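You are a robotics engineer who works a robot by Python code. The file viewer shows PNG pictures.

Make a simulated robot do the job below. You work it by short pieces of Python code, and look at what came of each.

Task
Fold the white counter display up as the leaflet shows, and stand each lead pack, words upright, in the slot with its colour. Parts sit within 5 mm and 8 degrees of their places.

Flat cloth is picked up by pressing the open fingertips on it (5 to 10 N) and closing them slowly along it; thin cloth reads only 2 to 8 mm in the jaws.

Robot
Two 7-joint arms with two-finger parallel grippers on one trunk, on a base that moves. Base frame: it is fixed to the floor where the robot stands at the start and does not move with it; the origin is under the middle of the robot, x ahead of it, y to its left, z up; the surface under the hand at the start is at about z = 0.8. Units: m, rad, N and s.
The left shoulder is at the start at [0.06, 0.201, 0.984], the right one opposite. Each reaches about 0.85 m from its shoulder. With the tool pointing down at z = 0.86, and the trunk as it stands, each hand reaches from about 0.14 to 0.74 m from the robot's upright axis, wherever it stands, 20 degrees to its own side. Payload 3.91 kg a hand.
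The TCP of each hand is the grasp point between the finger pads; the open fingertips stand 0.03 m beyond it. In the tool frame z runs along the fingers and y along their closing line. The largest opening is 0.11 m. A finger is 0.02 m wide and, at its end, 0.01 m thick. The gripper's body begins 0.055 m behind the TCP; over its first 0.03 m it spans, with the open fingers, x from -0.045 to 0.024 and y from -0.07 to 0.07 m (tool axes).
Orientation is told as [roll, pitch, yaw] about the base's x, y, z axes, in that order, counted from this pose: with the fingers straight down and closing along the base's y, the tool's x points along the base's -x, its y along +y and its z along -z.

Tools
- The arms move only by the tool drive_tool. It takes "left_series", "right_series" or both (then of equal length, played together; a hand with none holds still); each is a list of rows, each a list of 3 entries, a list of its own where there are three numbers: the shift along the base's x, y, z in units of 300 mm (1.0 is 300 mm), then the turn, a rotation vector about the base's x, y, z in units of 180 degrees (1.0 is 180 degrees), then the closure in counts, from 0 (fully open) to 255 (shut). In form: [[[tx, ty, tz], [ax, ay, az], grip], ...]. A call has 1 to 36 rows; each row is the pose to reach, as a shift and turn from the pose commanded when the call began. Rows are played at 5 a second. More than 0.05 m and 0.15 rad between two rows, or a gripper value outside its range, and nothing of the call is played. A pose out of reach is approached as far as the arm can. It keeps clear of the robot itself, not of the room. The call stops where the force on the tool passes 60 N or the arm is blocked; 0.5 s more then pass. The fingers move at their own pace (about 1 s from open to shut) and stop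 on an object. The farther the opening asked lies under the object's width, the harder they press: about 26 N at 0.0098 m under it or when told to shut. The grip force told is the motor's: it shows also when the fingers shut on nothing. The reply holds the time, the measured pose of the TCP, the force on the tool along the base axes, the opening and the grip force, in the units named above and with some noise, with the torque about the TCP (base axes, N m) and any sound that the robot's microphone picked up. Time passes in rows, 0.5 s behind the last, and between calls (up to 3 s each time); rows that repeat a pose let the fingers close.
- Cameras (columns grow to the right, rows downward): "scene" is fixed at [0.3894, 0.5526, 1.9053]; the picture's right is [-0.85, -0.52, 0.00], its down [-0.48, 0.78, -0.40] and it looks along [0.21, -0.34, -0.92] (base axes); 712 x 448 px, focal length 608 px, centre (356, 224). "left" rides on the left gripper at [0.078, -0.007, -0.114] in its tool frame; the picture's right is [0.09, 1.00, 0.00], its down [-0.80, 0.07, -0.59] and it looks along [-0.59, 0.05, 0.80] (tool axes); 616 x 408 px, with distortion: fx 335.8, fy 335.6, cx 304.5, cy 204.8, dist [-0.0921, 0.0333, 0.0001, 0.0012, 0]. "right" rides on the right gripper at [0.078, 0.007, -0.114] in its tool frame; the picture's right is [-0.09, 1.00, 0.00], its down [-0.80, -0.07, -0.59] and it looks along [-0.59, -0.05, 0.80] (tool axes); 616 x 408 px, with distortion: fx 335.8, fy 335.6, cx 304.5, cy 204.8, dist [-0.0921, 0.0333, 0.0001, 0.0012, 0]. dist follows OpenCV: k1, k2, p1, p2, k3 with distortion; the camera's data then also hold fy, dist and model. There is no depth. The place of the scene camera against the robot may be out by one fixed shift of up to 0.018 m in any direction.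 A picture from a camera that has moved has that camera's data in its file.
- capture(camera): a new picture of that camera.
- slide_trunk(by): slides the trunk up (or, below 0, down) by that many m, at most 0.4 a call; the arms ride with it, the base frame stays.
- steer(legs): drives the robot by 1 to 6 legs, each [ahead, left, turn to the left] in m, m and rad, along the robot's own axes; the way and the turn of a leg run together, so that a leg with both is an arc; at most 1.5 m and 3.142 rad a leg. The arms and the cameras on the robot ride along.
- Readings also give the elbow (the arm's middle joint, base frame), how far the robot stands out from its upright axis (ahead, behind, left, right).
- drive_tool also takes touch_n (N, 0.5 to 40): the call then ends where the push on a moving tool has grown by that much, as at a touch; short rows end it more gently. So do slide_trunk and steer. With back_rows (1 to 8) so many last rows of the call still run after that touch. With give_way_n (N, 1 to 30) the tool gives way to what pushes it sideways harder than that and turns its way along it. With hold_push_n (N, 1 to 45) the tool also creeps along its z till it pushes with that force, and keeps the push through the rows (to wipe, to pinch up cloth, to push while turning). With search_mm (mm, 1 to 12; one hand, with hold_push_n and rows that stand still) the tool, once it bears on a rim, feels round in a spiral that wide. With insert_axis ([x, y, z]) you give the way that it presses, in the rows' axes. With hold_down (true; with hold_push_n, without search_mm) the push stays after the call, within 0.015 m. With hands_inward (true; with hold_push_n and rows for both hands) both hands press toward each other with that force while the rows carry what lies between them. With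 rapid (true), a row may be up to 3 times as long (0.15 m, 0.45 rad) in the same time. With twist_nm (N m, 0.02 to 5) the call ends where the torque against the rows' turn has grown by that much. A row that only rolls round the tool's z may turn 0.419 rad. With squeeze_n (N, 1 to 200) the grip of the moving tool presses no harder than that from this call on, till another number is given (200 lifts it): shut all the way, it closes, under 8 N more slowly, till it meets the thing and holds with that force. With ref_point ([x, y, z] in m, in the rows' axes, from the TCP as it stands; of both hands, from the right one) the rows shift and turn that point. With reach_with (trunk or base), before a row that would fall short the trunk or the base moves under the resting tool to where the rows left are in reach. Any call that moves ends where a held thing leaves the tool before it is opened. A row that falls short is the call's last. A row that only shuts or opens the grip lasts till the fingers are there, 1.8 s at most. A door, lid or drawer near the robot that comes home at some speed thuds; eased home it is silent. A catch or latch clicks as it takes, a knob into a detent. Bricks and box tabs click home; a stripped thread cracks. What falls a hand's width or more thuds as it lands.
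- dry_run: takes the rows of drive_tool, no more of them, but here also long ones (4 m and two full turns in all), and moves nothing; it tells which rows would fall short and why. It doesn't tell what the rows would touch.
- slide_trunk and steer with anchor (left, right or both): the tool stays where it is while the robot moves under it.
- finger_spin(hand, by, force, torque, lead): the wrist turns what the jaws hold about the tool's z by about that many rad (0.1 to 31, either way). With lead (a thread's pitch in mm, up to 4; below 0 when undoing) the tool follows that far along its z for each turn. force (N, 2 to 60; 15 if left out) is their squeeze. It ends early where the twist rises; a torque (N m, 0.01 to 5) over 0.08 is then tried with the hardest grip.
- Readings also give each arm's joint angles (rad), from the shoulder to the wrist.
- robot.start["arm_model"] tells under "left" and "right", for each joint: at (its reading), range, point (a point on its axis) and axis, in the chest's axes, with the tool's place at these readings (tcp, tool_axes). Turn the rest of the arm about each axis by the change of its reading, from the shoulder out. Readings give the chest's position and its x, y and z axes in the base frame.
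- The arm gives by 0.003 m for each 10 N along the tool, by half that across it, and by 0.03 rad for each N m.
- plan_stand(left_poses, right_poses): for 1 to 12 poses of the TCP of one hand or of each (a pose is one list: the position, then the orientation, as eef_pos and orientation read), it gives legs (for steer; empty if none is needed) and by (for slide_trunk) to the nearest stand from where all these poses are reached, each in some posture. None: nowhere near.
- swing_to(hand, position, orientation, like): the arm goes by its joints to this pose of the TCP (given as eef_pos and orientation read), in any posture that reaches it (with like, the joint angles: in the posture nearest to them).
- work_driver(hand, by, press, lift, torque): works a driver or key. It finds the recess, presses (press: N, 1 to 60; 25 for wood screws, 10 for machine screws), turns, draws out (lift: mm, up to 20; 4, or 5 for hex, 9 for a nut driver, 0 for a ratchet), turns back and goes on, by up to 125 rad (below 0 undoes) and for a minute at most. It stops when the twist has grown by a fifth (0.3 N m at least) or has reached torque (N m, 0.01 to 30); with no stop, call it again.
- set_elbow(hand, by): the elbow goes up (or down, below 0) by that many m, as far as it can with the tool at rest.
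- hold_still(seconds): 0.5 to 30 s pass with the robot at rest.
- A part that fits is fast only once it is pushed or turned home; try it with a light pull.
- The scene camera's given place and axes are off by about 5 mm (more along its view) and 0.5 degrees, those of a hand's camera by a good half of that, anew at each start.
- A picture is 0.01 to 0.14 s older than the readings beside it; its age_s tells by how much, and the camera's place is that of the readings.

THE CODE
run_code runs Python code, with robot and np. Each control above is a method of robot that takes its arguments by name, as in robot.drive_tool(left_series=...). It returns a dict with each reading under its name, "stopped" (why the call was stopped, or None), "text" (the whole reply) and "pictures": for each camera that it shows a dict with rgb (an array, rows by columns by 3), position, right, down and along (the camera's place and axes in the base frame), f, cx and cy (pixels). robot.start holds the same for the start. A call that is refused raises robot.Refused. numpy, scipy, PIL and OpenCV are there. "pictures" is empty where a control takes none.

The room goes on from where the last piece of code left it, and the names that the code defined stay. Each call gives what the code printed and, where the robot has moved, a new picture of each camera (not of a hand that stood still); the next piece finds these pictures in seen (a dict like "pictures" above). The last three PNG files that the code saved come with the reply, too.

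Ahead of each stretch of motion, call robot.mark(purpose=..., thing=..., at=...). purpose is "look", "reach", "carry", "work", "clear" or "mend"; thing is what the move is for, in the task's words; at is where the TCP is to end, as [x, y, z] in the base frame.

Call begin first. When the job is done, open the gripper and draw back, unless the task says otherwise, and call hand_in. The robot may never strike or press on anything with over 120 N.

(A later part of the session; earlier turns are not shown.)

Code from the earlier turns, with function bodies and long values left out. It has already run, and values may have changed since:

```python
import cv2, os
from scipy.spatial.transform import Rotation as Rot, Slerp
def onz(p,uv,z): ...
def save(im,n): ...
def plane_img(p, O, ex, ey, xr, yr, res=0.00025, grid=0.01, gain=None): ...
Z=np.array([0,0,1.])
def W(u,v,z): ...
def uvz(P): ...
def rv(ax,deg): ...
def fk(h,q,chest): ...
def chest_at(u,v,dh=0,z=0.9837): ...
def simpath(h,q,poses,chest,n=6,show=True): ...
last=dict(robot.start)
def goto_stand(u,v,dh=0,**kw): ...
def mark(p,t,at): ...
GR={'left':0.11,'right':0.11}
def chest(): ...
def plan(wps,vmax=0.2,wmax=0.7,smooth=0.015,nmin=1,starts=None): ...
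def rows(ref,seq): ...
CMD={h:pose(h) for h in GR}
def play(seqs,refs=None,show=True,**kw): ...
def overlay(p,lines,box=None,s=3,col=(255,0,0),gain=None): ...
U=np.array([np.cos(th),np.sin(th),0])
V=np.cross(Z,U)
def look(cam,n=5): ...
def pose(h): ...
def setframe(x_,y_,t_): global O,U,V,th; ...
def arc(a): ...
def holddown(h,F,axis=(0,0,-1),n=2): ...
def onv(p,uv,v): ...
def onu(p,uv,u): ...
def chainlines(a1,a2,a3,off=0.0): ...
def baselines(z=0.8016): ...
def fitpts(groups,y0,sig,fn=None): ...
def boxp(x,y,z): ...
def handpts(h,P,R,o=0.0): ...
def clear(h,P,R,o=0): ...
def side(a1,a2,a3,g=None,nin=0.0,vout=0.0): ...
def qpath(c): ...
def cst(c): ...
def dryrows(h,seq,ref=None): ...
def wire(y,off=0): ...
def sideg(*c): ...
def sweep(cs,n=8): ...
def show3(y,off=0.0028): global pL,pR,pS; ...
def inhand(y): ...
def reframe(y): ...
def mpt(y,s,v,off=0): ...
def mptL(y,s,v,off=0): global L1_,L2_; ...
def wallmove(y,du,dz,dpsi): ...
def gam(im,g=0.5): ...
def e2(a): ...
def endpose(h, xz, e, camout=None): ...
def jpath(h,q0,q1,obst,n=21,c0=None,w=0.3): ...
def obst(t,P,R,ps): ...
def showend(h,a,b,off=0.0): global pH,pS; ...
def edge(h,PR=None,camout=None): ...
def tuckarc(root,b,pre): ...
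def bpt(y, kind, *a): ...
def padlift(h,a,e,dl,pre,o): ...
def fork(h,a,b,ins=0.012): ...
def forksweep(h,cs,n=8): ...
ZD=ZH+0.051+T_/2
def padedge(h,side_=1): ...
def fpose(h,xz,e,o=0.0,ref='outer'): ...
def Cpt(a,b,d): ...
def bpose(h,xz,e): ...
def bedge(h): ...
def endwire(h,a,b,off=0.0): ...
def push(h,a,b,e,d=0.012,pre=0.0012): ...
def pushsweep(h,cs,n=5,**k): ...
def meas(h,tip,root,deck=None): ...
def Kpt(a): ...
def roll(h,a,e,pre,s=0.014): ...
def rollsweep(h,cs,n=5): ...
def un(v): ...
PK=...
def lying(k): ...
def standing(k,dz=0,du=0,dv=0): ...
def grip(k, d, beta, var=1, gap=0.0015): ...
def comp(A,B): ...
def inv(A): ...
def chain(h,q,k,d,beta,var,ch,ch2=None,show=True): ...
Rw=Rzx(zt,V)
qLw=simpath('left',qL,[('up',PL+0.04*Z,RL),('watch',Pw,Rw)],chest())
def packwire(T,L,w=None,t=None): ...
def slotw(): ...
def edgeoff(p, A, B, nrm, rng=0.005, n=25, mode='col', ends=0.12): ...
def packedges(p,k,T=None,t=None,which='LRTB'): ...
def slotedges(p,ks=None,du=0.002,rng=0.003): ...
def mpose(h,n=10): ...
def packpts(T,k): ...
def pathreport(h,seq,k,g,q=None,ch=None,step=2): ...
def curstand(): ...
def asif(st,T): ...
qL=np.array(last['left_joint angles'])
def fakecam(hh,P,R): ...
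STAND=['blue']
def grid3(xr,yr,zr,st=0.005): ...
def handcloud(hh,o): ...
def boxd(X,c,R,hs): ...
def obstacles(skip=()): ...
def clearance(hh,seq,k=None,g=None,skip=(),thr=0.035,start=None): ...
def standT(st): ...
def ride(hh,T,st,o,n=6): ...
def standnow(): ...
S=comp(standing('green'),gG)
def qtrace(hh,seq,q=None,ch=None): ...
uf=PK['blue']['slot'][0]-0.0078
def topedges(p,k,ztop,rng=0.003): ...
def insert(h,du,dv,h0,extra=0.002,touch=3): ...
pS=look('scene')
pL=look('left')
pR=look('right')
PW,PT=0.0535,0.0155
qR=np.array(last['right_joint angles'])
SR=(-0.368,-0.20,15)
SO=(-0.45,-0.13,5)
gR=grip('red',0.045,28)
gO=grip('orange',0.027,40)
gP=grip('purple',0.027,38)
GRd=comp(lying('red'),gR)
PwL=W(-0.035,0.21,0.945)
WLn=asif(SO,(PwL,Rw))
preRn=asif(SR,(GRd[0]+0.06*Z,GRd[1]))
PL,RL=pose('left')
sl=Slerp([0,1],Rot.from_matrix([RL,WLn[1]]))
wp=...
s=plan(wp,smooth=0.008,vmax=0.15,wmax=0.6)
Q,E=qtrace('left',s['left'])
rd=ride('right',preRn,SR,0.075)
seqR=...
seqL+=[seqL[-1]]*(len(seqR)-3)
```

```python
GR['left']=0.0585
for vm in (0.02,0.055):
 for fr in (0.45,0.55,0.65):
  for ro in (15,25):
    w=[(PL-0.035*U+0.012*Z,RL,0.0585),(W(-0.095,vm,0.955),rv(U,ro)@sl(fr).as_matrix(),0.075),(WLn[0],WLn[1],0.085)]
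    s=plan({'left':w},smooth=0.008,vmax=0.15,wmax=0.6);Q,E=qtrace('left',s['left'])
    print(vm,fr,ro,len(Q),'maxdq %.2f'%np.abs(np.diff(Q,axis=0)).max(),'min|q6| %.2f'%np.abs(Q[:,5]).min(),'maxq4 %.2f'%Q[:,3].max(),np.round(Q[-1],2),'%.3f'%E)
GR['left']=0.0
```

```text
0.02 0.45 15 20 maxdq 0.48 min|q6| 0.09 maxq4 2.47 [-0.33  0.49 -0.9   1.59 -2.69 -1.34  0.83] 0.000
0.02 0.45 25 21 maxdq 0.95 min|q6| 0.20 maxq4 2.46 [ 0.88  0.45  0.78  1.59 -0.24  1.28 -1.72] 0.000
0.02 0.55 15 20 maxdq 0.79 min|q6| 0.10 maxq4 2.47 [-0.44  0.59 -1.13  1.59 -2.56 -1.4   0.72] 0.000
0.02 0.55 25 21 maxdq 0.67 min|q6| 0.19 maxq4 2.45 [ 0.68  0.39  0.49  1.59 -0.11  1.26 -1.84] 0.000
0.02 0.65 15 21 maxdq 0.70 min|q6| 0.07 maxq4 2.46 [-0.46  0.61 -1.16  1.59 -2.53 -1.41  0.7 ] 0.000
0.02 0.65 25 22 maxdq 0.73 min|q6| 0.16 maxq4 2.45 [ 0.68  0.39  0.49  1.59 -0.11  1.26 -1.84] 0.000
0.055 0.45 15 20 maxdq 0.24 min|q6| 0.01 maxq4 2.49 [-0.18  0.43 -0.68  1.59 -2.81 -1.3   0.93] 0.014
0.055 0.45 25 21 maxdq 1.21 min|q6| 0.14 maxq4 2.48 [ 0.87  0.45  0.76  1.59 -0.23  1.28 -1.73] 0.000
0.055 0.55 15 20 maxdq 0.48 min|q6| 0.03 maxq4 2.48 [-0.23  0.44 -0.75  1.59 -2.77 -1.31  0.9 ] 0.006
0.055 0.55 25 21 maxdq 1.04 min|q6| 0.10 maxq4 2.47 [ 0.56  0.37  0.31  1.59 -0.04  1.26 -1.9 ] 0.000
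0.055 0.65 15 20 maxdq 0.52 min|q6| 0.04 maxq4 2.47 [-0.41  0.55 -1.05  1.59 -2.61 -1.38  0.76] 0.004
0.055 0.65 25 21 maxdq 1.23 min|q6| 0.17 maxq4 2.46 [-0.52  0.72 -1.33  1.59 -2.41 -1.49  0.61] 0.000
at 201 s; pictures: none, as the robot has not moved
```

```python
GR['left']=0.0585
for vm,fr,ro in [(0.055,0.45,15),(0.055,0.45,10),(0.055,0.45,5),(0.055,0.45,0),(0.02,0.5,35),(0.02,0.5,42)]:
    w=[(PL-0.035*U+0.012*Z,RL,0.0585),(W(-0.095,vm,0.955),rv(U,ro)@sl(fr).as_matrix(),0.075),(WLn[0],WLn[1],0.085)]
    s=plan({'left':w},smooth=0.008,vmax=0.15,wmax=0.6);Q,E=qtrace('left',s['left'])
    print(vm,fr,ro,len(Q),'maxdq %.2f'%np.abs(np.diff(Q,axis=0)).max(),'sum %.1f'%np.abs(np.diff(Q,axis=0)).sum(),'min|q6| %.2f'%np.abs(Q[:,5]).min(),np.round(Q[-1],2),'%.3f'%E,'elb',np.round(uvz(fk('left',Q[-1],chest())[3][3]),2))
GR['left']=0.0
save(cv2.resize(pR['rgb'][0:200,420:616],None,fx=4,fy=4,interpolation=cv2.INTER_CUBIC),'a.png')
```

```text
0.055 0.45 15 20 maxdq 0.24 sum 11.2 min|q6| 0.01 [-0.18  0.43 -0.68  1.59 -2.81 -1.3   0.93] 0.014 elb [-0.33  0.16  1.28]
0.055 0.45 10 20 maxdq 0.32 sum 13.0 min|q6| 0.04 [-0.17  0.42 -0.67  1.59 -2.81 -1.3   0.93] 0.015 elb [-0.34  0.16  1.28]
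0.055 0.45 5 20 maxdq 0.40 sum 13.7 min|q6| 0.11 [-0.17  0.42 -0.66  1.59 -2.81 -1.3   0.93] 0.020 elb [-0.34  0.16  1.28]
0.055 0.45 0 20 maxdq 0.48 sum 14.1 min|q6| 0.05 [-0.17  0.42 -0.66  1.59 -2.81 -1.3   0.93] 0.024 elb [-0.34  0.16  1.28]
0.02 0.5 35 22 maxdq 0.57 sum 13.2 min|q6| 0.41 [ 0.61  0.38  0.39  1.59 -0.07  1.26 -1.87] 0.000 elb [-0.37  0.25  1.26]
0.02 0.5 42 23 maxdq 0.48 sum 12.8 min|q6| 0.49 [ 0.55  0.37  0.31  1.59 -0.04  1.26 -1.9 ] 0.000 elb [-0.37  0.25  1.26]
at 201 s; pictures: a.png
```

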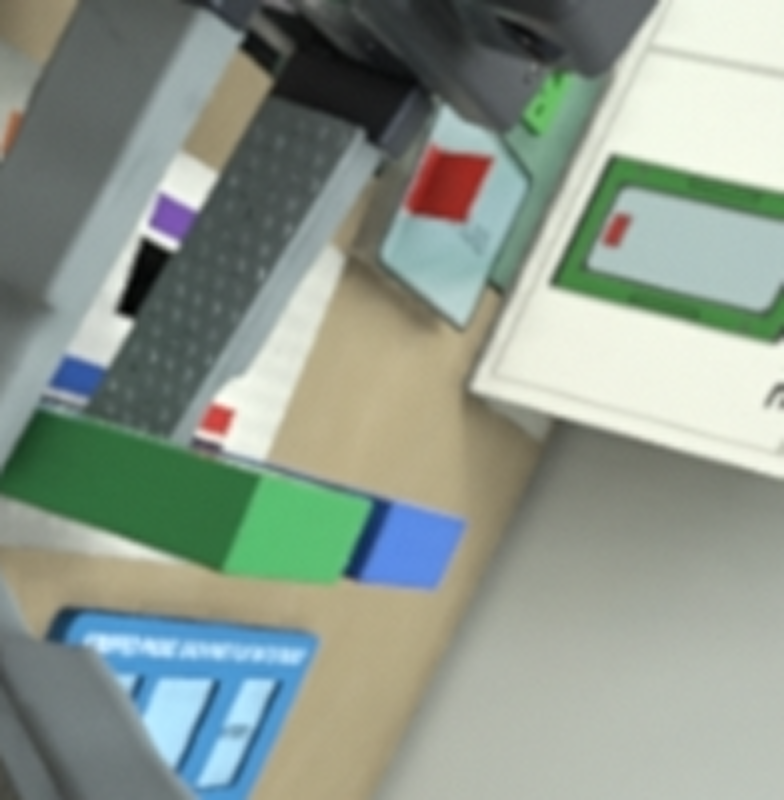

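```python
GR['left']=0.0585
wp={'left':[(PL-0.038*U+0.014*Z,RL,0.0585),(W(-0.098,0.02,0.958),rv(U,40)@sl(0.5).as_matrix(),0.07),(WLn[0],WLn[1],0.085)],'right':[(preRn[0],preRn[1],0.075)]}
s=plan(wp,smooth=0.009,vmax=0.15,wmax=0.6)
GR['left']=0.0
print([np.round(uvz(x[0])*1000,1) for x in s['left'][:4]])
clearance('left',s['left'][1:],thr=0.04);clearance('left',s['left'][2:],thr=0.04)
d=robot.dry_run(left_series=rows(pose('left'),s['left']),right_series=rows(pose('right'),s['right']));print(d['text'])
ob=obstacles();dm=min(boxd(P_+handcloud('left',o)[n]@R_.T,*ob[m]) for P_,R_,o in s['left'][2:] for n in ('fing','body','cam') for m in ('blue','green','display','table'))
print(dm)
if 'every row' in d['text'] and dm>0.018:
    PRr,RRr=pose('right')
    mark('clear','green lead pack',WLn[0])
    r=play({'left':[(PL,RL,0.0585)]*2+s['left'],'right':[(PRr,RRr,GR['right'])]*2+s['right']})
    pS=look('scene')
    topedges(pS,'blue',0.8026+0.133);topedges(pS,'green',0.8026+0.133);slotedges(pS,['red','purple','orange'],du=0,rng=0.0025)
```

```text
[array([-55.2, -66.8, 893.3]), array([-75.3, -66.7, 900.8]), array([-86.5, -60.5, 908.5]), array([-87.6, -52.9, 913.1])]
left {'fing-display': (31.0, -0.5), 'fing-blue': (13.4, -0.5), 'fing-green': (13.4, 0)}
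left {'fing-display': (34.3, 1.5), 'fing-blue': (17.2, 4.5), 'fing-green': (24.5, -0.5)}
every row is in reach
0.01736297244321302
at 201 s; pictures: scene
```

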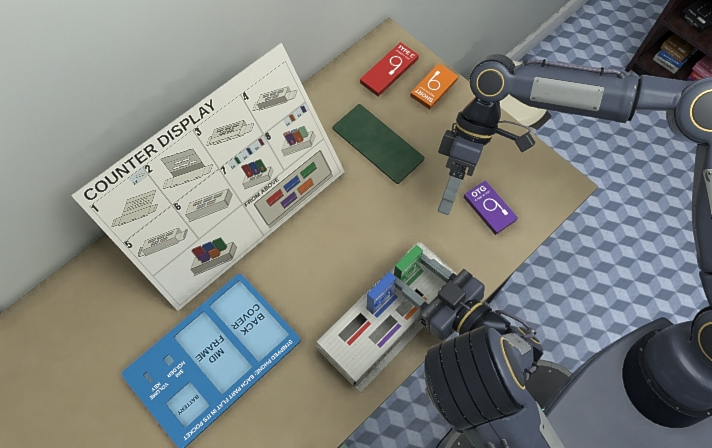

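```python
def leadout(P,R,o,d):
    return [(P,R,o)]*2+[(P+d*x,R,o) for x in (0.004,0.012)]
dd=un(-0.038*U+0.014*Z);lo_=leadout(PL,RL,0.0585,dd)
GR['left']=0.0585
PRr,RRr=pose('right')
wp={'left':[(PL-0.042*U+0.015*Z,RL,0.0585),(W(-0.108,0.02,0.96),rv(U,40)@sl(0.5).as_matrix(),0.07),(WLn[0],WLn[1],0.085)],'right':[(preRn[0],preRn[1],0.075)]}
s=plan(wp,smooth=0.009,vmax=0.15,wmax=0.6,starts={'left':lo_[-1][:2]})
GR['left']=0.0
full={'left':lo_+s['left'],'right':[(PRr,RRr,GR['right'])]*4+s['right']}
d=robot.dry_run(left_series=rows(pose('left'),full['left']),right_series=rows(pose('right'),full['right']));print(d['text'])
ob=obstacles();dm=min(boxd(P_+handcloud('left',o)[n]@R_.T,*ob[m]) for P_,R_,o in s['left'][1:] for n in ('fing','body','cam') for m in ('blue','green','display','table'))
print(dm)
if 'every row' in d['text'] and dm>0.015:
    mark('clear','green lead pack',WLn[0])
    r=play(full)
    pS=look('scene')
    topedges(pS,'blue',0.8026+0.133);topedges(pS,'green',0.8026+0.133);slotedges(pS,['red','purple','orange'],du=0,rng=0.0025)
```

```text
every row is in reach
0.02406186497060034
left uvz [-91.2 182.9 945.1] F(uvz) [ 0.   0.4 -0.4] T [0.01 0.01 0.  ] open 0.0845 gf 0.0 q [ 0.28  0.35 -0.05  1.59  0.09  1.26 -2.  ]
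right uvz [  81.7 -530.6  893.9] F(uvz) [-0.   0.2 -1.4] T [-0.01 -0.03  0.  ] open 0.0764 gf 0.0 q [ 0.52  0.98  0.25  0.61 -0.05  1.53  1.38]
   ['time_s: 207.4', "left joints allow a turn about the tool's z of: [1.047, -5.76]", "right joints allow a turn about the tool's z of: [1.745, -4.538]"] | stopped: None
   err left [0.  0.6 0.1] [0.1 0.3 0.3] rows 26
   err right [-1.3  1.3  1.2] [-0.1  0.   0.2] rows 26
blue top: front,back,right,left [-0.1, 0.5, -0.07, -0.15] du 0.20 dv -0.11
green top: front,back,right,left [-0.95, -0.4, 0.7, 0.9] du -0.68 dv 0.80
scene red front,back,right,left [np.float64(0.6), np.float64(-0.65), np.float64(1.2), np.float64(1.0)] du -0.03 dv 1.10 size 17.1 55.8
scene purple front,back,right,left [np.float64(0.5), np.float64(-0.35), np.float64(0.95), np.float64(0.8)] du 0.08 dv 0.88 size 17.4 55.8
scene orange front,back,right,left [np.float64(0.4), np.float64(-0.6), np.float64(1.15), np.float64(0.8)] du -0.10 dv 0.97 size 17.3 55.6
at 207 s; pictures: scene, right, left
```

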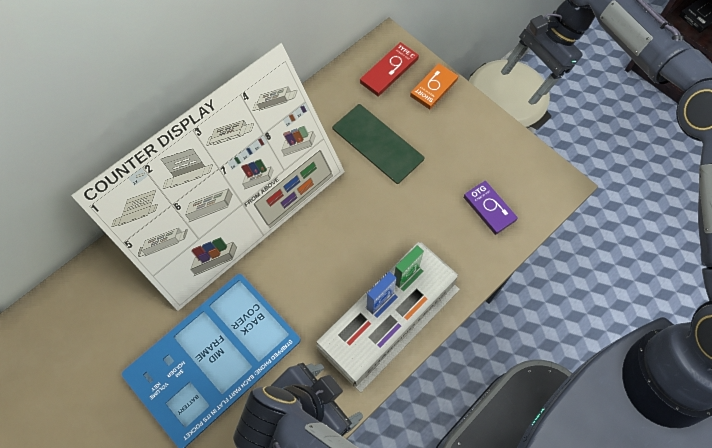

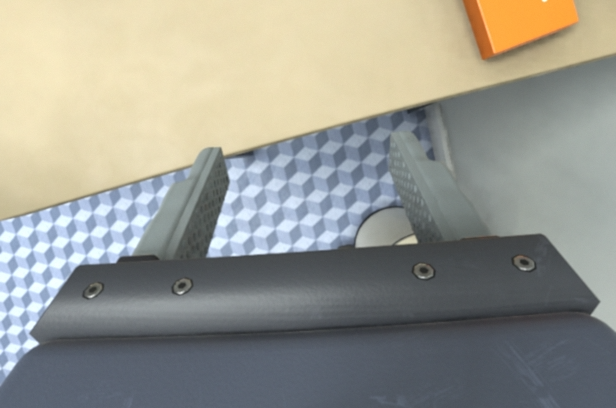

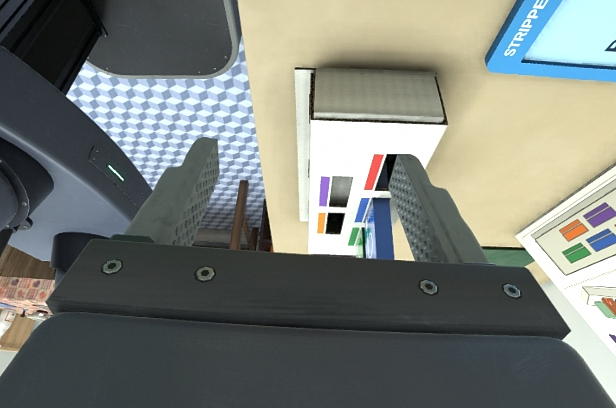

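```python
save(overlay(pS,[],box=(400,320,712,448),s=4),'a.png')
px=[(503,446),(530,418),(560,391),(590,368),(620,348),(650,332),(668,324)]
for z in (0.78,0.87):
    pts=[curstand()[1].T@(onz(pS,p_,z)-curstand()[0]) for p_ in px]
    print(z,np.round(pts,3)[:,:2].tolist())
    e=standT(SR);q=np.array([uvz(e[0]+e[1]@p_) for p_ in pts]);print('  gap',np.round((-0.148+0.03*q[:,1])-q[:,0],3))
for z in (0.15,0.3):
    print(z,np.round([curstand()[1].T@(onz(pS,p_,z)-curstand()[0]) for p_ in [(440,420),(490,370),(515,360),(540,365),(558,380)]],3)[:,:2].tolist())
print('leg in robot frame',np.round(standT(SR)[1].T@(W(-0.132,-0.44,0)-standT(SR)[0]),3))
```

```text
0.78 [[0.193, 0.143], [0.188, 0.073], [0.179, -0.001], [0.165, -0.072], [0.147, -0.14], [0.125, -0.204], [0.109, -0.241]]
  gap [0.07  0.055 0.042 0.035 0.033 0.036 0.04 ]
0.87 [[0.204, 0.161], [0.2, 0.097], [0.191, 0.029], [0.178, -0.036], [0.162, -0.099], [0.141, -0.158], [0.127, -0.191]]
  gap [0.065 0.05  0.039 0.033 0.03  0.033 0.037]
0.15 [[0.281, 0.085], [0.269, -0.116], [0.237, -0.188], [0.177, -0.227], [0.115, -0.229]]
0.3 [[0.285, 0.11], [0.275, -0.074], [0.245, -0.14], [0.19, -0.176], [0.134, -0.178]]
leg in robot frame [ 0.166 -0.293  0.   ]
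at 207 s; pictures: a.png
```

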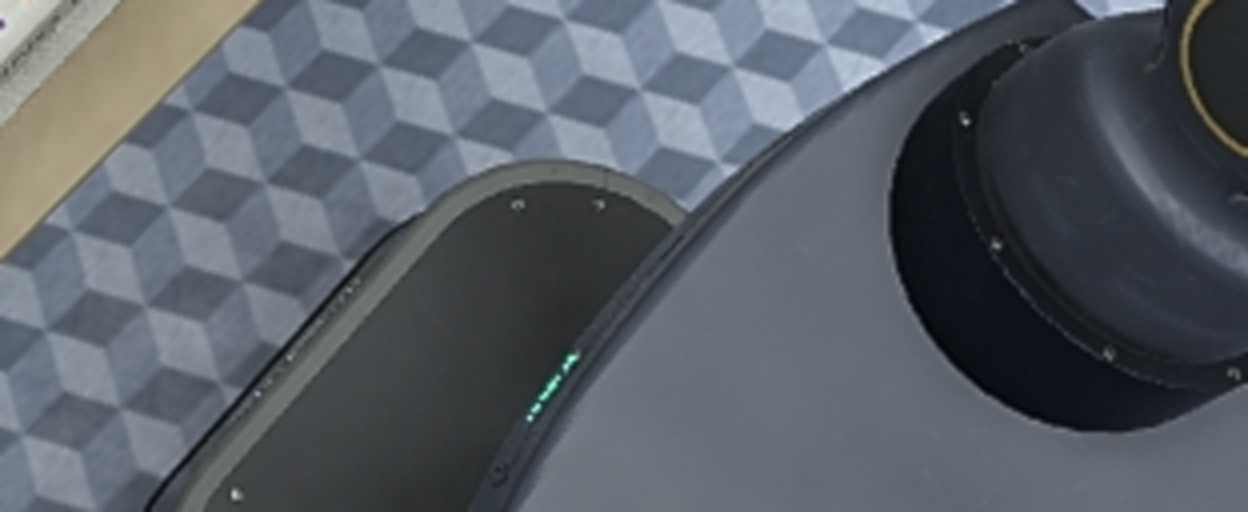

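```python
mark('reach','red lead pack',GRd[0])
r=goto_stand(-0.368,-0.192,15);print(standnow(),r['stopped'])
pR=look('right');pS=look('scene')
print(uvz(pose('right')[0]),uvz(GRd[0]))
packedges(pR,'red');packedges(pR,'orange')
save(overlay(pR,packwire(lying('red'),0.1338)+packwire(lying('orange'),0.1005),s=2),'a.png')
```

```text
time_s: 213.2
left_eef_pos: [0.5577, 0.4731, 0.9459]
left_orientation: [-0.004, -0.433, -1.665]
left_contact_force: [0.3, 0.6, 1.0]
left_torque: [0.01, -0.01, 0.01]
left_opening: 0.0845
left_grasp_force: 0.1
left_joint angles: [0.276, 0.351, -0.051, 1.59, 0.091, 1.262, -2.0]
left_elbow: [0.2878, 0.5116, 1.2707]
right_eef_pos: [0.7241, -0.2432, 0.893]
right_orientation: [-0.003, 0.486, -1.788]
right_contact_force: [0.7, -0.2, 0.1]
right_torque: [0.01, -0.01, -0.03]
right_opening: 0.0764
right_grasp_force: 0.1
right_joint angles: [0.515, 0.977, 0.248, 0.606, -0.051, 1.531, 1.381]
right_elbow: [0.4133, -0.2273, 1.1122]
trunk travel left (down, up): [-0.428, 0.162]
robot x, y, heading: [0.1108, 0.1739, -0.011]
stands out: [0.67, 0.287, 0.45, 0.564]
chest position: [0.1145, 0.1743, 0.984]
chest axes: [[0.9999, -0.0125, -0.0023], [0.0125, 0.9999, 0.0003], [0.0023, -0.0003, 1.0]]
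stops so far: 1
stopped in leg 1: the robot was blocked (the scanner: something stands in the base's way); the commanded pose is now the measured one
[-0.396 -0.187 12.849] stopped in leg 1: the robot was blocked (the scanner: something stands in the base's way); the commanded pose is now the measured one
[ 0.2975 -0.4498  0.8932] [ 0.3339 -0.4384  0.8327]
red L (array([0.58, 1.3 , 0.95, 0.4 ]), 21)
red R (array([0.52, 1.48, 0.9 , 0.1 ]), 24)
red T (array([ 0.17, -0.44, -0.15,  0.09]), 23)
red B None
orange L (array([-1.37, -0.33, -0.7 ,  0.23]), 17)
orange R (array([-2.17, -1.13, -1.65,  0.03]), 25)
orange T (array([-0.53, -1.06, -0.85,  0.05]), 25)
orange B (array([2.02, 0.94, 1.32, 0.15]), 18)
at 213 s; pictures: scene, right, left, a.png
```

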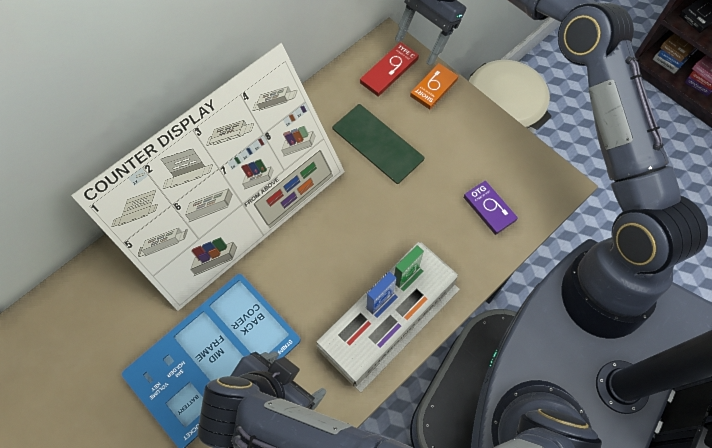

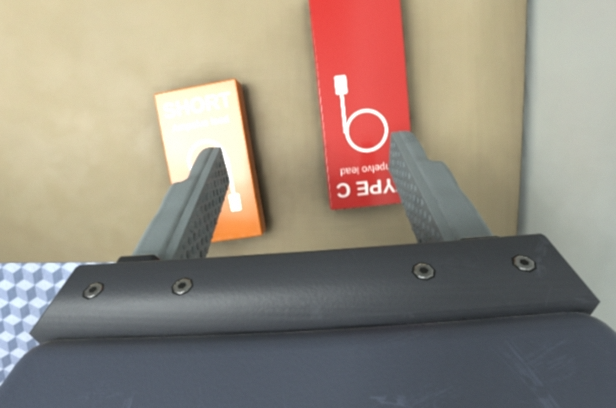

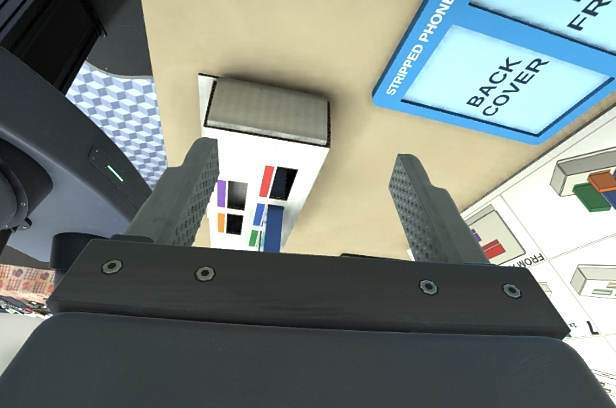

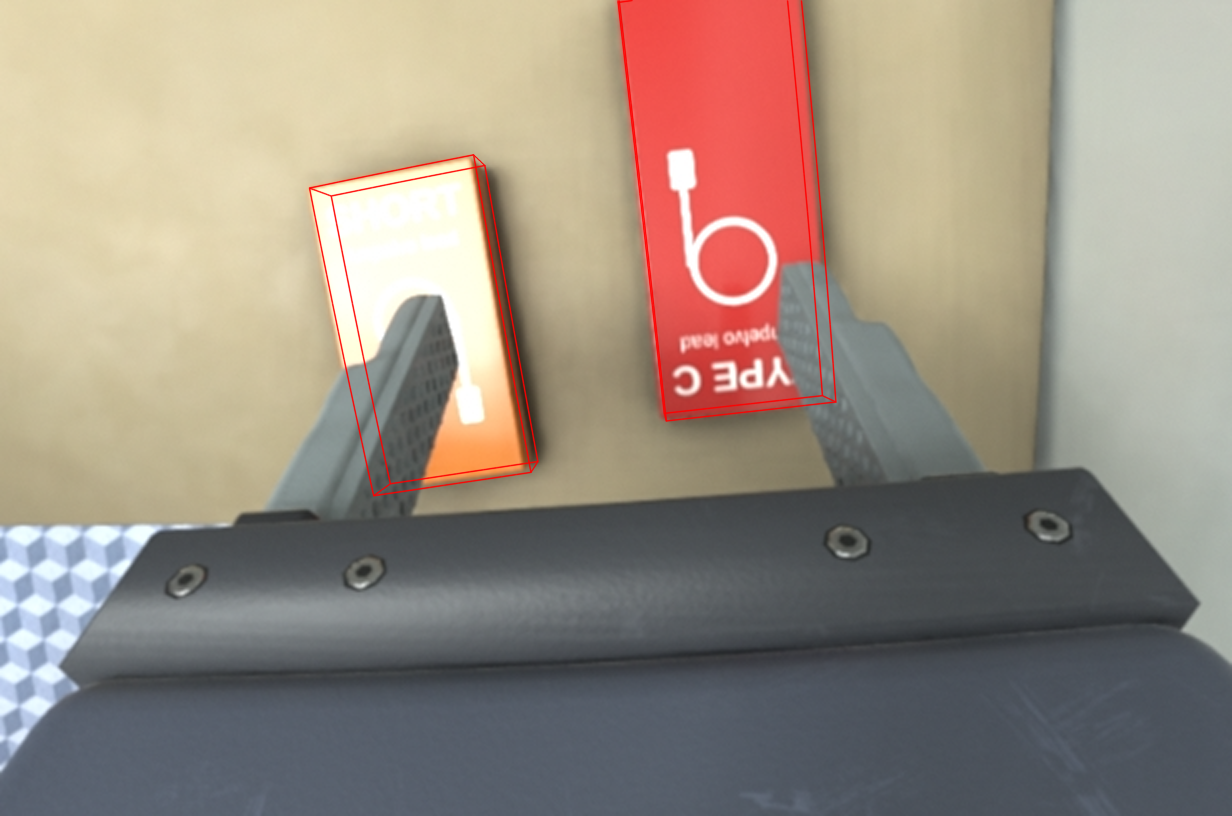

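```python
c,R=lying('red');PK['red']['c']=PK['red']['c']+0.0009*R[:2,0];PK['red']['a']=rv(Z,-0.35)@PK['red']['a']
c,R=lying('orange');PK['orange']['c']=PK['orange']['c']-0.0012*R[:2,0];PK['orange']['a']=rv(Z,-0.55)@PK['orange']['a']
qR=np.array(last['right_joint angles'])
for d_,b_ in [(0.05,12),(0.05,16),(0.05,20),(0.045,25)]:
    g=grip('red',d_,b_);G_=comp(lying('red'),g);print(d_,b_)
    simpath('right',qR,[('pre',G_[0]+0.025*Z,G_[1]),('g',*G_)],chest())
    print(robot.dry_run(right_series=rows(pose('right'),[(G_[0]+0.025*Z,G_[1],0.07),G_+(0.07,)]))['text'])
slotedges(pS,['red','purple','orange'],du=0,rng=0.0025)
```

```text
0.05 12
pre [ 0.34  1.14  0.1   0.41 -0.22  1.52  1.44] err 0.000 elb [ 0.02 -0.45  1.08] wr [ 0.33 -0.47  1.06]
g [ 0.35  1.16  0.08  0.44 -0.2   1.46  1.43] err 0.000 elb [ 0.03 -0.45  1.07] wr [ 0.33 -0.47  1.03]
every row is in reach
0.05 16
pre [ 0.37  1.16  0.13  0.36 -0.18  1.56  1.41] err 0.000 elb [ 0.02 -0.45  1.07] wr [ 0.33 -0.48  1.06]
g [ 0.38  1.18  0.12  0.4  -0.16  1.5   1.4 ] err 0.000 elb [ 0.03 -0.45  1.07] wr [ 0.33 -0.48  1.03]
every row is in reach
0.05 20
pre [ 0.4   1.19  0.16  0.3  -0.14  1.6   1.39] err 0.000 elb [ 0.03 -0.46  1.06] wr [ 0.34 -0.5   1.05]
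g [ 0.41  1.2   0.15  0.34 -0.13  1.54  1.38] err 0.000 elb [ 0.03 -0.46  1.05] wr [ 0.34 -0.5   1.03]
every row is in reach
0.045 25
pre [ 0.42  1.26  0.2   0.14 -0.09  1.7   1.35] err 0.000 elb [ 0.03 -0.46  1.03] wr [ 0.34 -0.52  1.04]
g [ 0.44  1.27  0.2   0.2  -0.09  1.64  1.34] err 0.000 elb [ 0.03 -0.46  1.03] wr [ 0.34 -0.52  1.02]
every row is in reach
scene red front,back,right,left [np.float64(0.55), np.float64(-0.65), np.float64(1.15), np.float64(1.0)] du -0.05 dv 1.07 size 17.1 55.9
scene purple front,back,right,left [np.float64(0.5), np.float64(-0.3), np.float64(0.9), np.float64(0.85)] du 0.10 dv 0.88 size 17.5 56.0
scene orange front,back,right,left [np.float64(0.35), np.float64(-0.55), np.float64(1.15), np.float64(0.8)] du -0.10 dv 0.97 size 17.4 55.6
at 213 s; pictures: scene
```

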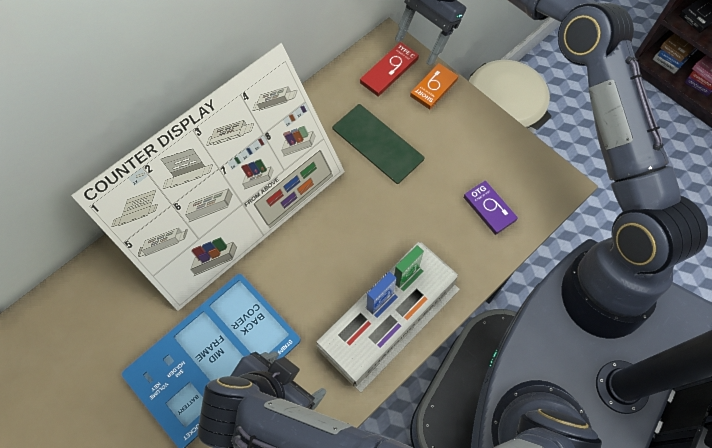

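```python
gR=grip('red',0.05,18);G=comp(lying('red'),gR);S=comp(standing('red'),gR)
s=plan({'right':[(G[0]+0.03*Z,G[1],0.074),(G[0],G[1],0.070)]},vmax=0.07,smooth=0.008)
clearance('right',s['right'],thr=0.03)
s['right']+=[(G[0],G[1],0.070),(G[0],G[1],0.0)]
chk=[(G[0]+0.03*Z,G[1]),G,(G[0]+0.06*Z-0.08*U,G[1]),asif(SO,(S[0]+0.09*Z-0.04*U,S[1])),asif(SO,(S[0]+0.06*Z,S[1])),asif(SO,S),asif(SO,(S[0]-0.035*U+0.02*Z,S[1]))]
d=robot.dry_run(right_series=rows(pose('right'),[x+(0.06,) for x in chk]));print(d['text'])
mark('reach','red lead pack',G[0])
r=play(s)
pR=look('right');pR_gR=pR;print(uvz(G[0]))
packedges(pR,'red',which='LR')
save(overlay(pR,packwire(lying('red'),0.1338),s=2),'a.png')
```

```text
right {'fing-red': (8.2, 6.5), 'fing-orange': (25.5, 7), 'fing-table': (1.5, 7)}
every row is in reach
right uvz [ 331.9 -428.4  833.4] F(uvz) [0.9 0.3 1.5] T [0.03 0.07 0.02] open 0.0523 gf 16.9 q [ 0.4   1.17  0.15  0.41 -0.16  1.5   1.4 ]
   ['time_s: 216.5', "right joints allow a turn about the tool's z of: [1.571, -4.363]", 'stops so far: 1'] | stopped: None
   err right [-0.4  0.2  0.3] [-0.1 -0.1 -0.2] rows 10
[ 0.3324 -0.4287  0.8331]
red L (array([0.44, 1.15, 0.85, 0.22]), 21)
red R (array([-1.2 ,  0.72, -0.4 ,  0.15]), 23)
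at 216 s; pictures: scene, right, a.png
```

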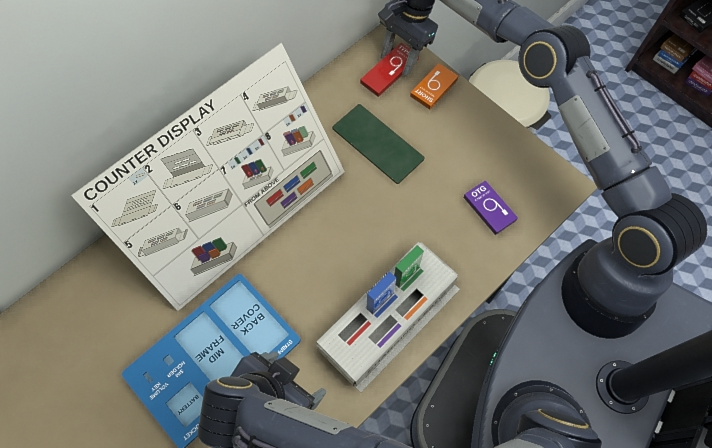

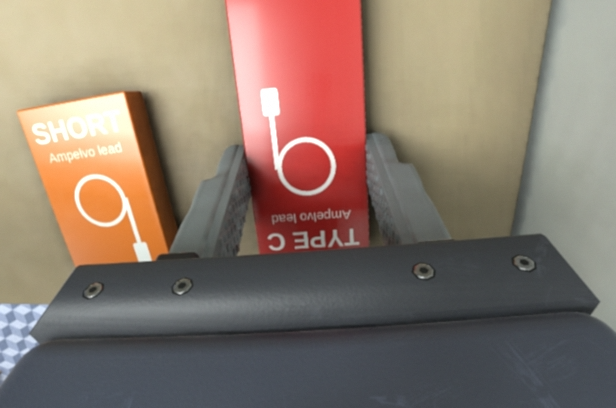

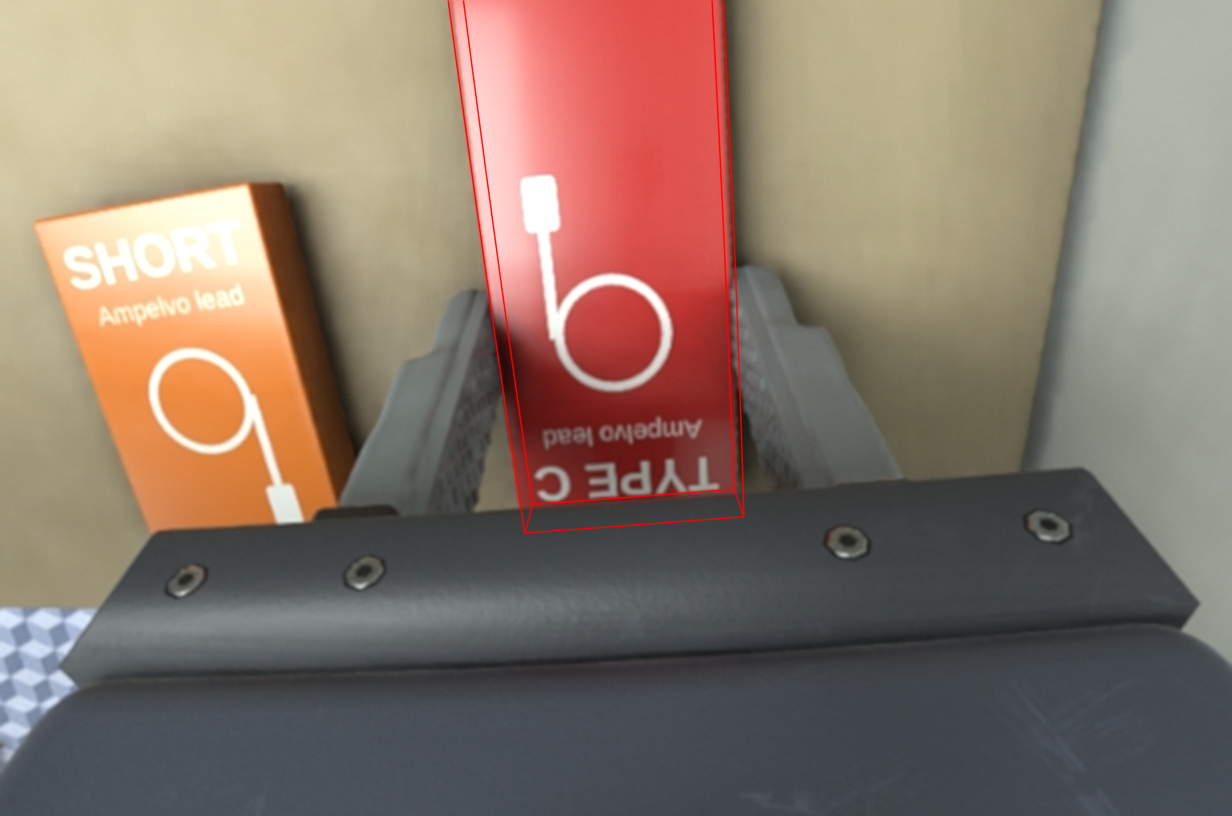

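```python
P,R=pose('right')
Sx=comp(comp(curstand(),inv(standT(SO))),S)
sl=Slerp([0,1],Rot.from_matrix([R,Sx[1]]))
s=plan({'right':[(P+0.03*Z-0.003*U,R,0.0),(W(0.22,-0.32,0.93),sl(0.2).as_matrix(),0.0)]},vmax=0.13,wmax=0.5,smooth=0.01)
clearance('right',s['right'][1:],'red',gR,thr=0.04)
rd=ride('right',s['right'][-1][:2],SO,0.0);clearance('right',rd,'red',gR,thr=0.05)
clearance('left',ride('left',pose('left'),SO,0.085),thr=0.05)
mark('carry','red lead pack',S[0])
r=play(s)
r=goto_stand(*SO);print(standnow(),r['stopped'])
P,R=pose('right');sl=Slerp([0,1],Rot.from_matrix([R,S[1]]))
wpR=[(W(0.0,-0.14,1.05),sl(0.62).as_matrix(),0.0),(S[0]+0.162*Z+0.003*V,S[1],0.0),(S[0]+0.09*Z+0.001*V,S[1],0.0),(S[0]+0.057*Z,S[1],0.0)]
s=plan({'right':wpR},vmax=0.14,wmax=0.5,smooth=0.014)
q=pathreport('right',s['right'],'red',gR,step=3)
clearance('right',s['right'],'red',gR,thr=0.04)
print(robot.dry_run(right_series=rows(pose('right'),s['right']+[S+(0,)]))['text'])
print(uvz(pose('left')[0]))
```

```text
right {'fing-table': (25.6, -0.5), 'fing-orange': (32.0, 1.5), 'pack-table': (23.8, -0.5), 'pack-mat': (35.1, 2.5), 'pack-orange': (35.3, 2)}
right {}
left {}
right uvz [ 219.4 -320.8  929.9] F(uvz) [-0.2 -0.3 -0.6] T [-0.01  0.03  0.02] open 0.0523 gf 17.2 q [ 0.12  0.55  0.09  1.42 -0.38  0.97  1.56]
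   ['time_s: 218.9', "right joints allow a turn about the tool's z of: [2.269, -4.887]", 'stops so far: 1'] | stopped: None
   err right [-0.6 -0.8 -0.1] [0.1 0.2 0.2] rows 10
time_s: 220.3
left_eef_pos: [0.555, 0.476, 0.9458]
left_orientation: [-0.003, -0.437, -1.803]
left_contact_force: [-0.5, 0.1, 0.6]
left_torque: [-0.01, -0.02, 0.03]
left_opening: 0.0845
left_grasp_force: 0.1
left_joint angles: [0.276, 0.353, -0.051, 1.59, 0.091, 1.262, -2.0]
left_elbow: [0.2963, 0.552, 1.2731]
right_eef_pos: [0.5949, -0.1073, 0.9304]
right_orientation: [0.222, 0.043, -1.601]
right_contact_force: [-0.3, -0.2, 0.5]
right_torque: [-0.02, -0.03, 0.0]
right_opening: 0.0523
right_grasp_force: 17.2
right_joint angles: [0.112, 0.552, 0.087, 1.426, -0.38, 0.963, 1.559]
right_elbow: [0.2577, -0.1103, 1.2462]
trunk travel left (down, up): [-0.428, 0.162]
robot x, y, heading: [0.0706, 0.2426, -0.15]
stands out: [0.614, 0.287, 0.45, 0.384]
chest position: [0.0749, 0.2429, 0.9826]
chest axes: [[0.9885, -0.1509, -0.0018], [0.1509, 0.9885, -0.0003], [0.0019, 0.0001, 1.0]]
stops so far: 1
[-0.451 -0.129  4.885] None
0 tcp [ 0.136 -0.342  0.933] low [ 0.107 -0.267  0.871] cam [ 0.091 -0.294  1.03 ] wr [ 0.09 -0.36  1.13] q [ 0.09  0.54  0.08  1.45 -0.4   0.95  1.57] 0.000
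3 tcp [ 0.101 -0.29   0.964] low [ 0.071 -0.231  0.886] cam [ 0.019 -0.197  1.036] wr [ 0.03 -0.28  1.16] q [-0.14  0.41  0.03  1.67 -0.63  0.85  1.73] 0.000
6 tcp [ 0.062 -0.232  0.997] low [ 0.037 -0.193  0.906] cam [-0.046 -0.145  1.038] wr [-0.04 -0.21  1.17] q [-0.4   0.32  0.01  1.83 -0.92  0.87  1.94] 0.000
9 tcp [ 0.023 -0.174  1.03 ] low [ 0.008 -0.155  0.931] cam [-0.102 -0.104  1.039] wr [-0.11 -0.14  1.18] q [-0.63  0.3   0.05  1.93 -1.15  0.99  2.08] 0.000
12 tcp [-0.008 -0.105  1.051] low [-0.009 -0.105  0.949] cam [-0.142 -0.058  1.03 ] wr [-0.17 -0.08  1.17] q [-0.83  0.39  0.09  1.93 -1.32  1.13  2.15] 0.000
15 tcp [-0.026 -0.024  1.054] low [-0.012 -0.038  0.954] cam [-0.161 -0.002  1.009] wr [-0.21 -0.    1.15] q [-0.99  0.57  0.09  1.83 -1.44  1.22  2.16] 0.000
18 tcp [-0.045  0.057  1.056] low [-0.015  0.032  0.961] cam [-0.174  0.051  0.992] wr [-0.24  0.06  1.12] q [-1.13  0.76  0.07  1.7  -1.55  1.28  2.08] 0.000
21 tcp [-0.048  0.069  0.98 ] low [-0.015  0.096  0.887] cam [-0.175  0.058  0.913] wr [-0.24  0.07  1.04] q [-1.16  0.92  0.01  1.75 -1.64  1.25  2.29] 0.000
23 tcp [-0.048  0.069  0.953] low [-0.015  0.095  0.86 ] cam [-0.175  0.058  0.886] wr [-0.24  0.07  1.02] q [-1.17  0.98 -0.01  1.76 -1.66  1.23  2.37] 0.000
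right {'pack-green': (14.2, 12.5), 'pack-blue': (14.5, 23), 'fing-blue': (4.5, 23), 'pack-display': (6.0, 23)}
every row is in reach
[-0.0342  0.211   0.9456]
at 220 s; pictures: scene, right, left
```

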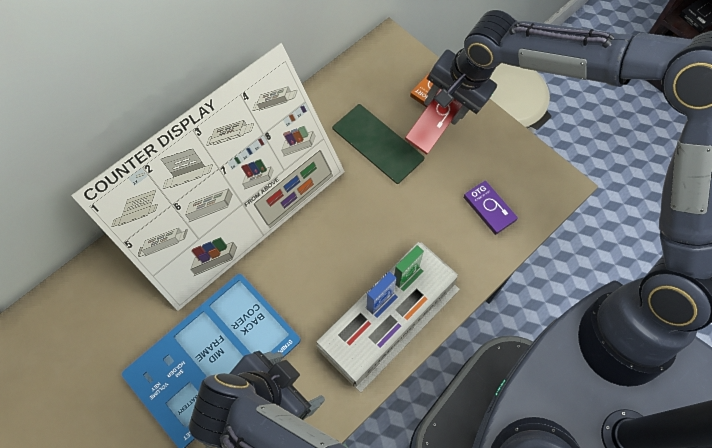

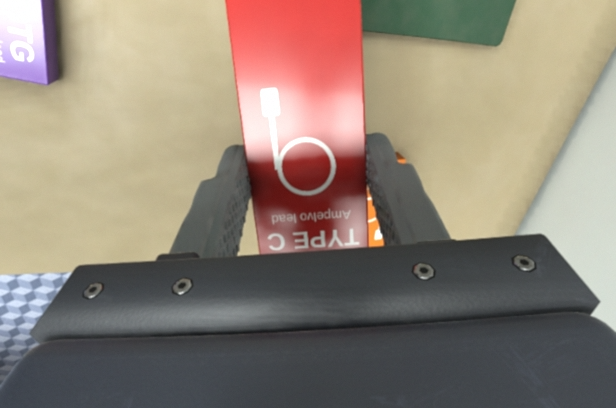

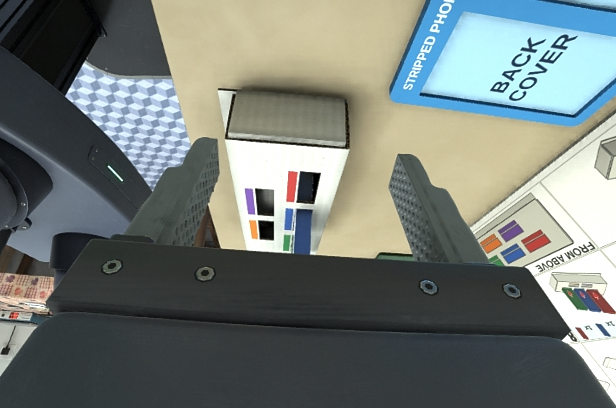

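```python
pL_e2=look('left')
wpR=[(W(0.0,-0.145,1.062),sl(0.62).as_matrix(),0.0),(S[0]+0.165*Z+0.003*V,S[1],0.0),(S[0]+0.09*Z+0.001*V,S[1],0.0),(S[0]+0.057*Z,S[1],0.0)]
s=plan({'right':wpR},vmax=0.14,wmax=0.5,smooth=0.014)
clearance('right',s['right'],'red',gR,thr=0.04)
r=play(s)
pS=look('scene');pL=look('left');pR=look('right')
T=comp(pose('right'),inv(gR));print(uvz(T[0]-T[1][:,1]*0.0669))
save(plane_img(pR,W(uf,0,0.85),-V,Z,(-0.12,0.04),(0.0,0.16),res=0.00016),'a.png')
save(plane_img(pL,W(0,0.0686+0.0268,0.85),U,Z,(-0.06,0.02),(-0.01,0.08),res=0.0001),'b.png')
topedges(pS,'red',0.8595+0.1338);slotedges(pS,['orange'],du=0,rng=0.0025)
for k,z0,z1 in [('blue',0.875,0.93),('red',0.875,0.92)]:
    v=PK[k]['slot'][1]
    print(k,[edgeoff(pR,W(uf,v+sg*PW/2,z0),W(uf,v+sg*PW/2,z1),V,rng=0.003) for sg in (-1,1)])
```

```text
right {'pack-green': (23.6, 13.5), 'pack-blue': (14.5, 24), 'fing-blue': (4.5, 24), 'pack-display': (6.0, 24)}
right uvz [-47.2  69.1 951.9] F(uvz) [-0.2 -0.7 -0.3] T [-0.03  0.01 -0.02] open 0.0523 gf 17.5 q [-1.05  0.99  0.14  1.76 -1.74  1.34  2.36]
   ['time_s: 225.6', "right joints allow a turn about the tool's z of: [0.698, -5.236]", 'stops so far: 1'] | stopped: None
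   err right [ 1.   0.5 -0.7] [ 0.1  0.1 -0.1] rows 25
[-0.022   0.0692  0.8588]
red top: front,back,right,left [0.75, 1.25, 1.68, 1.9] du 1.00 dv 1.79
scene orange front,back,right,left [np.float64(0.35), np.float64(-0.55), np.float64(1.15), np.float64(0.85)] du -0.10 dv 1.00 size 17.4 55.7
blue [(array([-0.4 , -0.27, -0.35,  0.03]), 25), (array([2.68, 2.67, 2.65, 0.03]), 24)]
red [(array([0.69, 0.54, 0.65, 0.1 ]), 25), (array([-0.97, -1.35, -1.3 ,  0.3 ]), 20)]
at 226 s; pictures: scene, right, a.png, b.png
```

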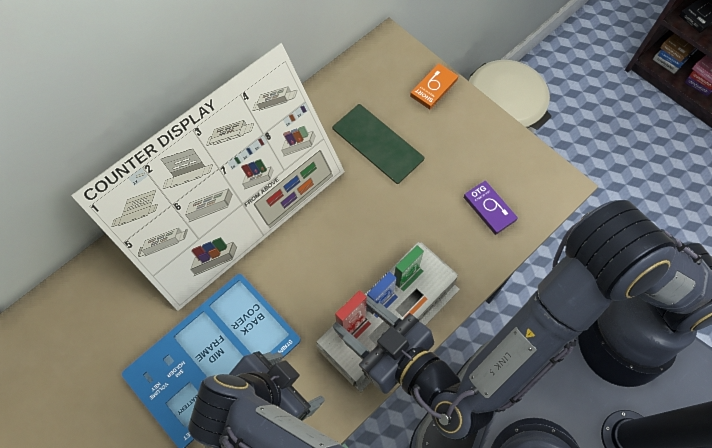

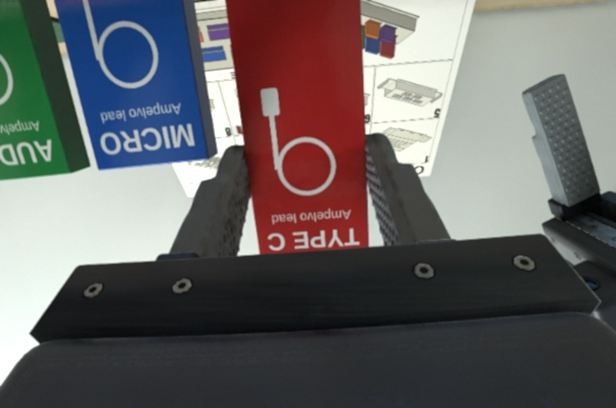

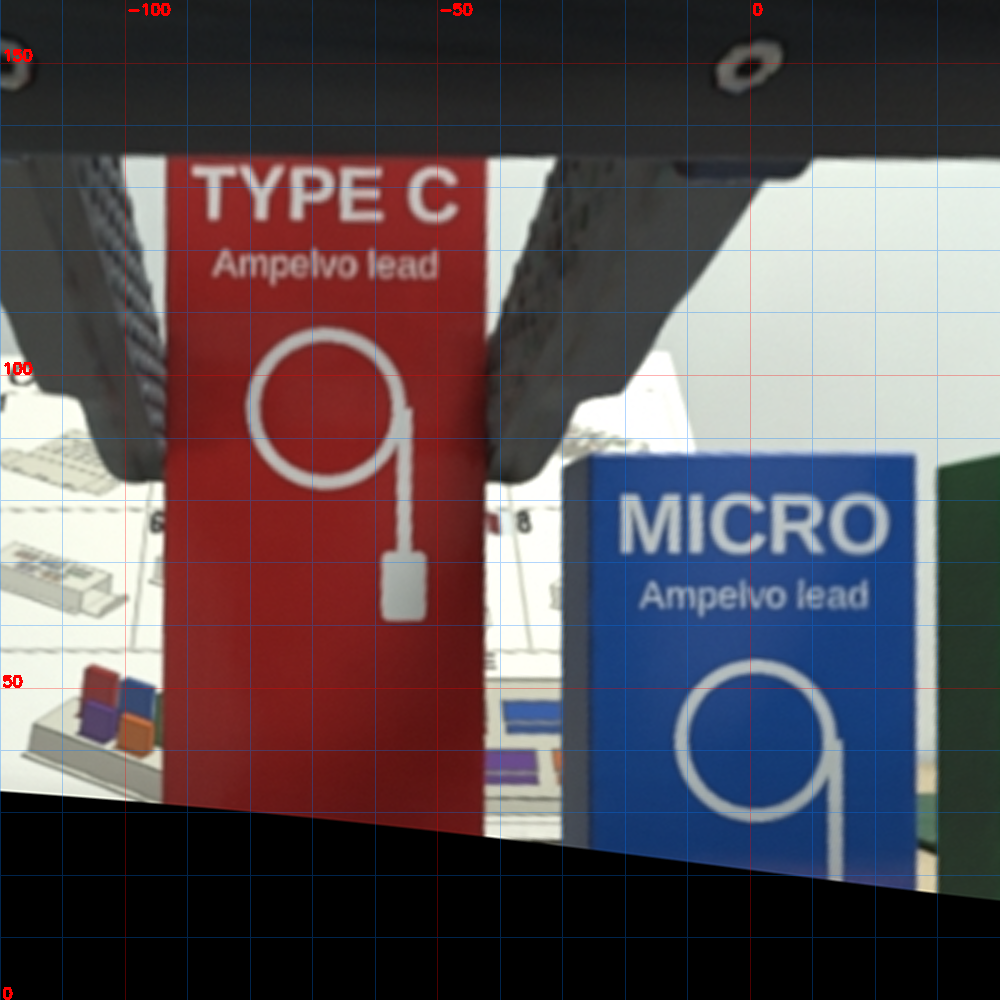

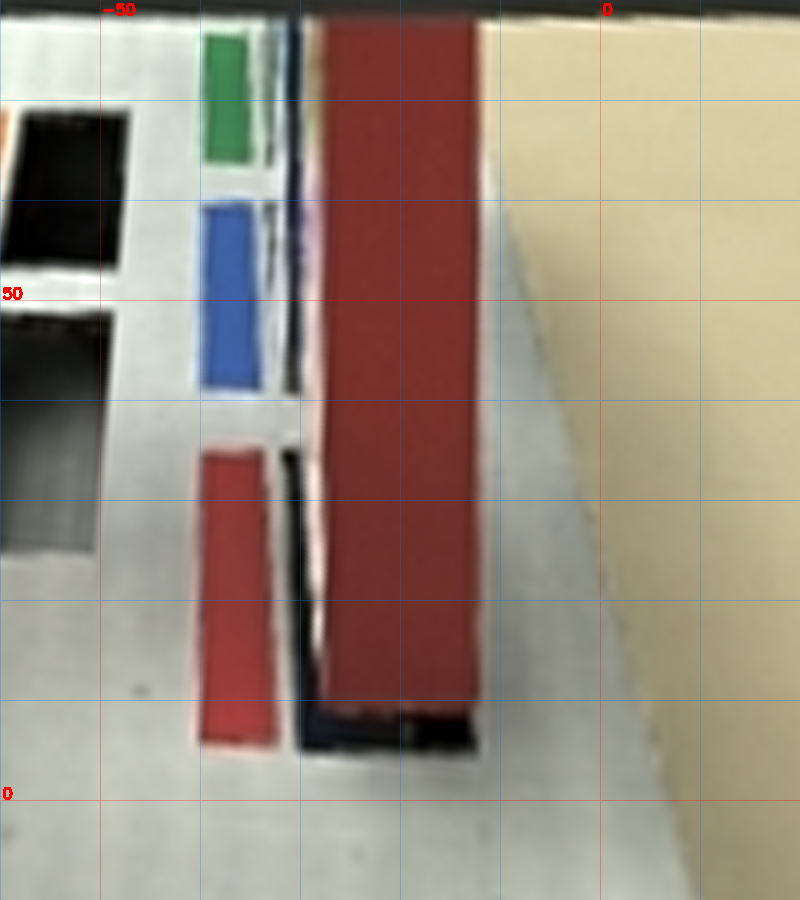

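```python
mark('carry','red lead pack',S[0])
r=insert('right',-0.0014,-0.001,0.0035)
print(uvz(S[0]))
pS=look('scene');pL=look('left');pR=look('right')
save(plane_img(pR,W(uf,0,0.85),-V,Z,(-0.12,0.04),(0.0,0.11),res=0.00016),'a.png')
save(plane_img(pL,W(0,0.0686+0.0268,0.85),U,Z,(-0.06,0.02),(-0.01,0.08),res=0.00015),'b.png')
topedges(pS,'red',0.8026+0.1338);slotedges(pS,['orange'],du=0,rng=0.0025)
```

```text
right uvz [-48.7  69.  898.7] F(uvz) [ 0.2 -0.8  0.7] T [-0.01 -0.    0.01] open 0.0523 gf 17.2 q [-1.05  1.11  0.12  1.77 -1.79  1.34  2.49]
   ['time_s: 229.4', "right joints allow a turn about the tool's z of: [0.524, -5.411]", 'stops so far: 1', "stopped in row 16 (right hand): the force on the tool changed by as much as was asked; the commanded pose now lies on the row's line, as far along as the tool got"] | stopped: stopped in row 16 (right hand): the force on the tool changed by as much as was asked; the commanded pose now lies on the row's line, as far along as the tool got
   err right [0.8 1.4 2.6] [ 0.2  0.2 -0.1] rows 16
[-0.0482  0.0686  0.8957]
red top: front,back,right,left [-0.75, -0.65, 1.65, 1.45] du -0.70 dv 1.55
scene orange front,back,right,left [np.float64(0.2), np.float64(-0.55), np.float64(1.35), np.float64(1.0)] du -0.18 dv 1.18 size 17.6 55.6
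at 229 s; pictures: scene, right, a.png, b.png
```

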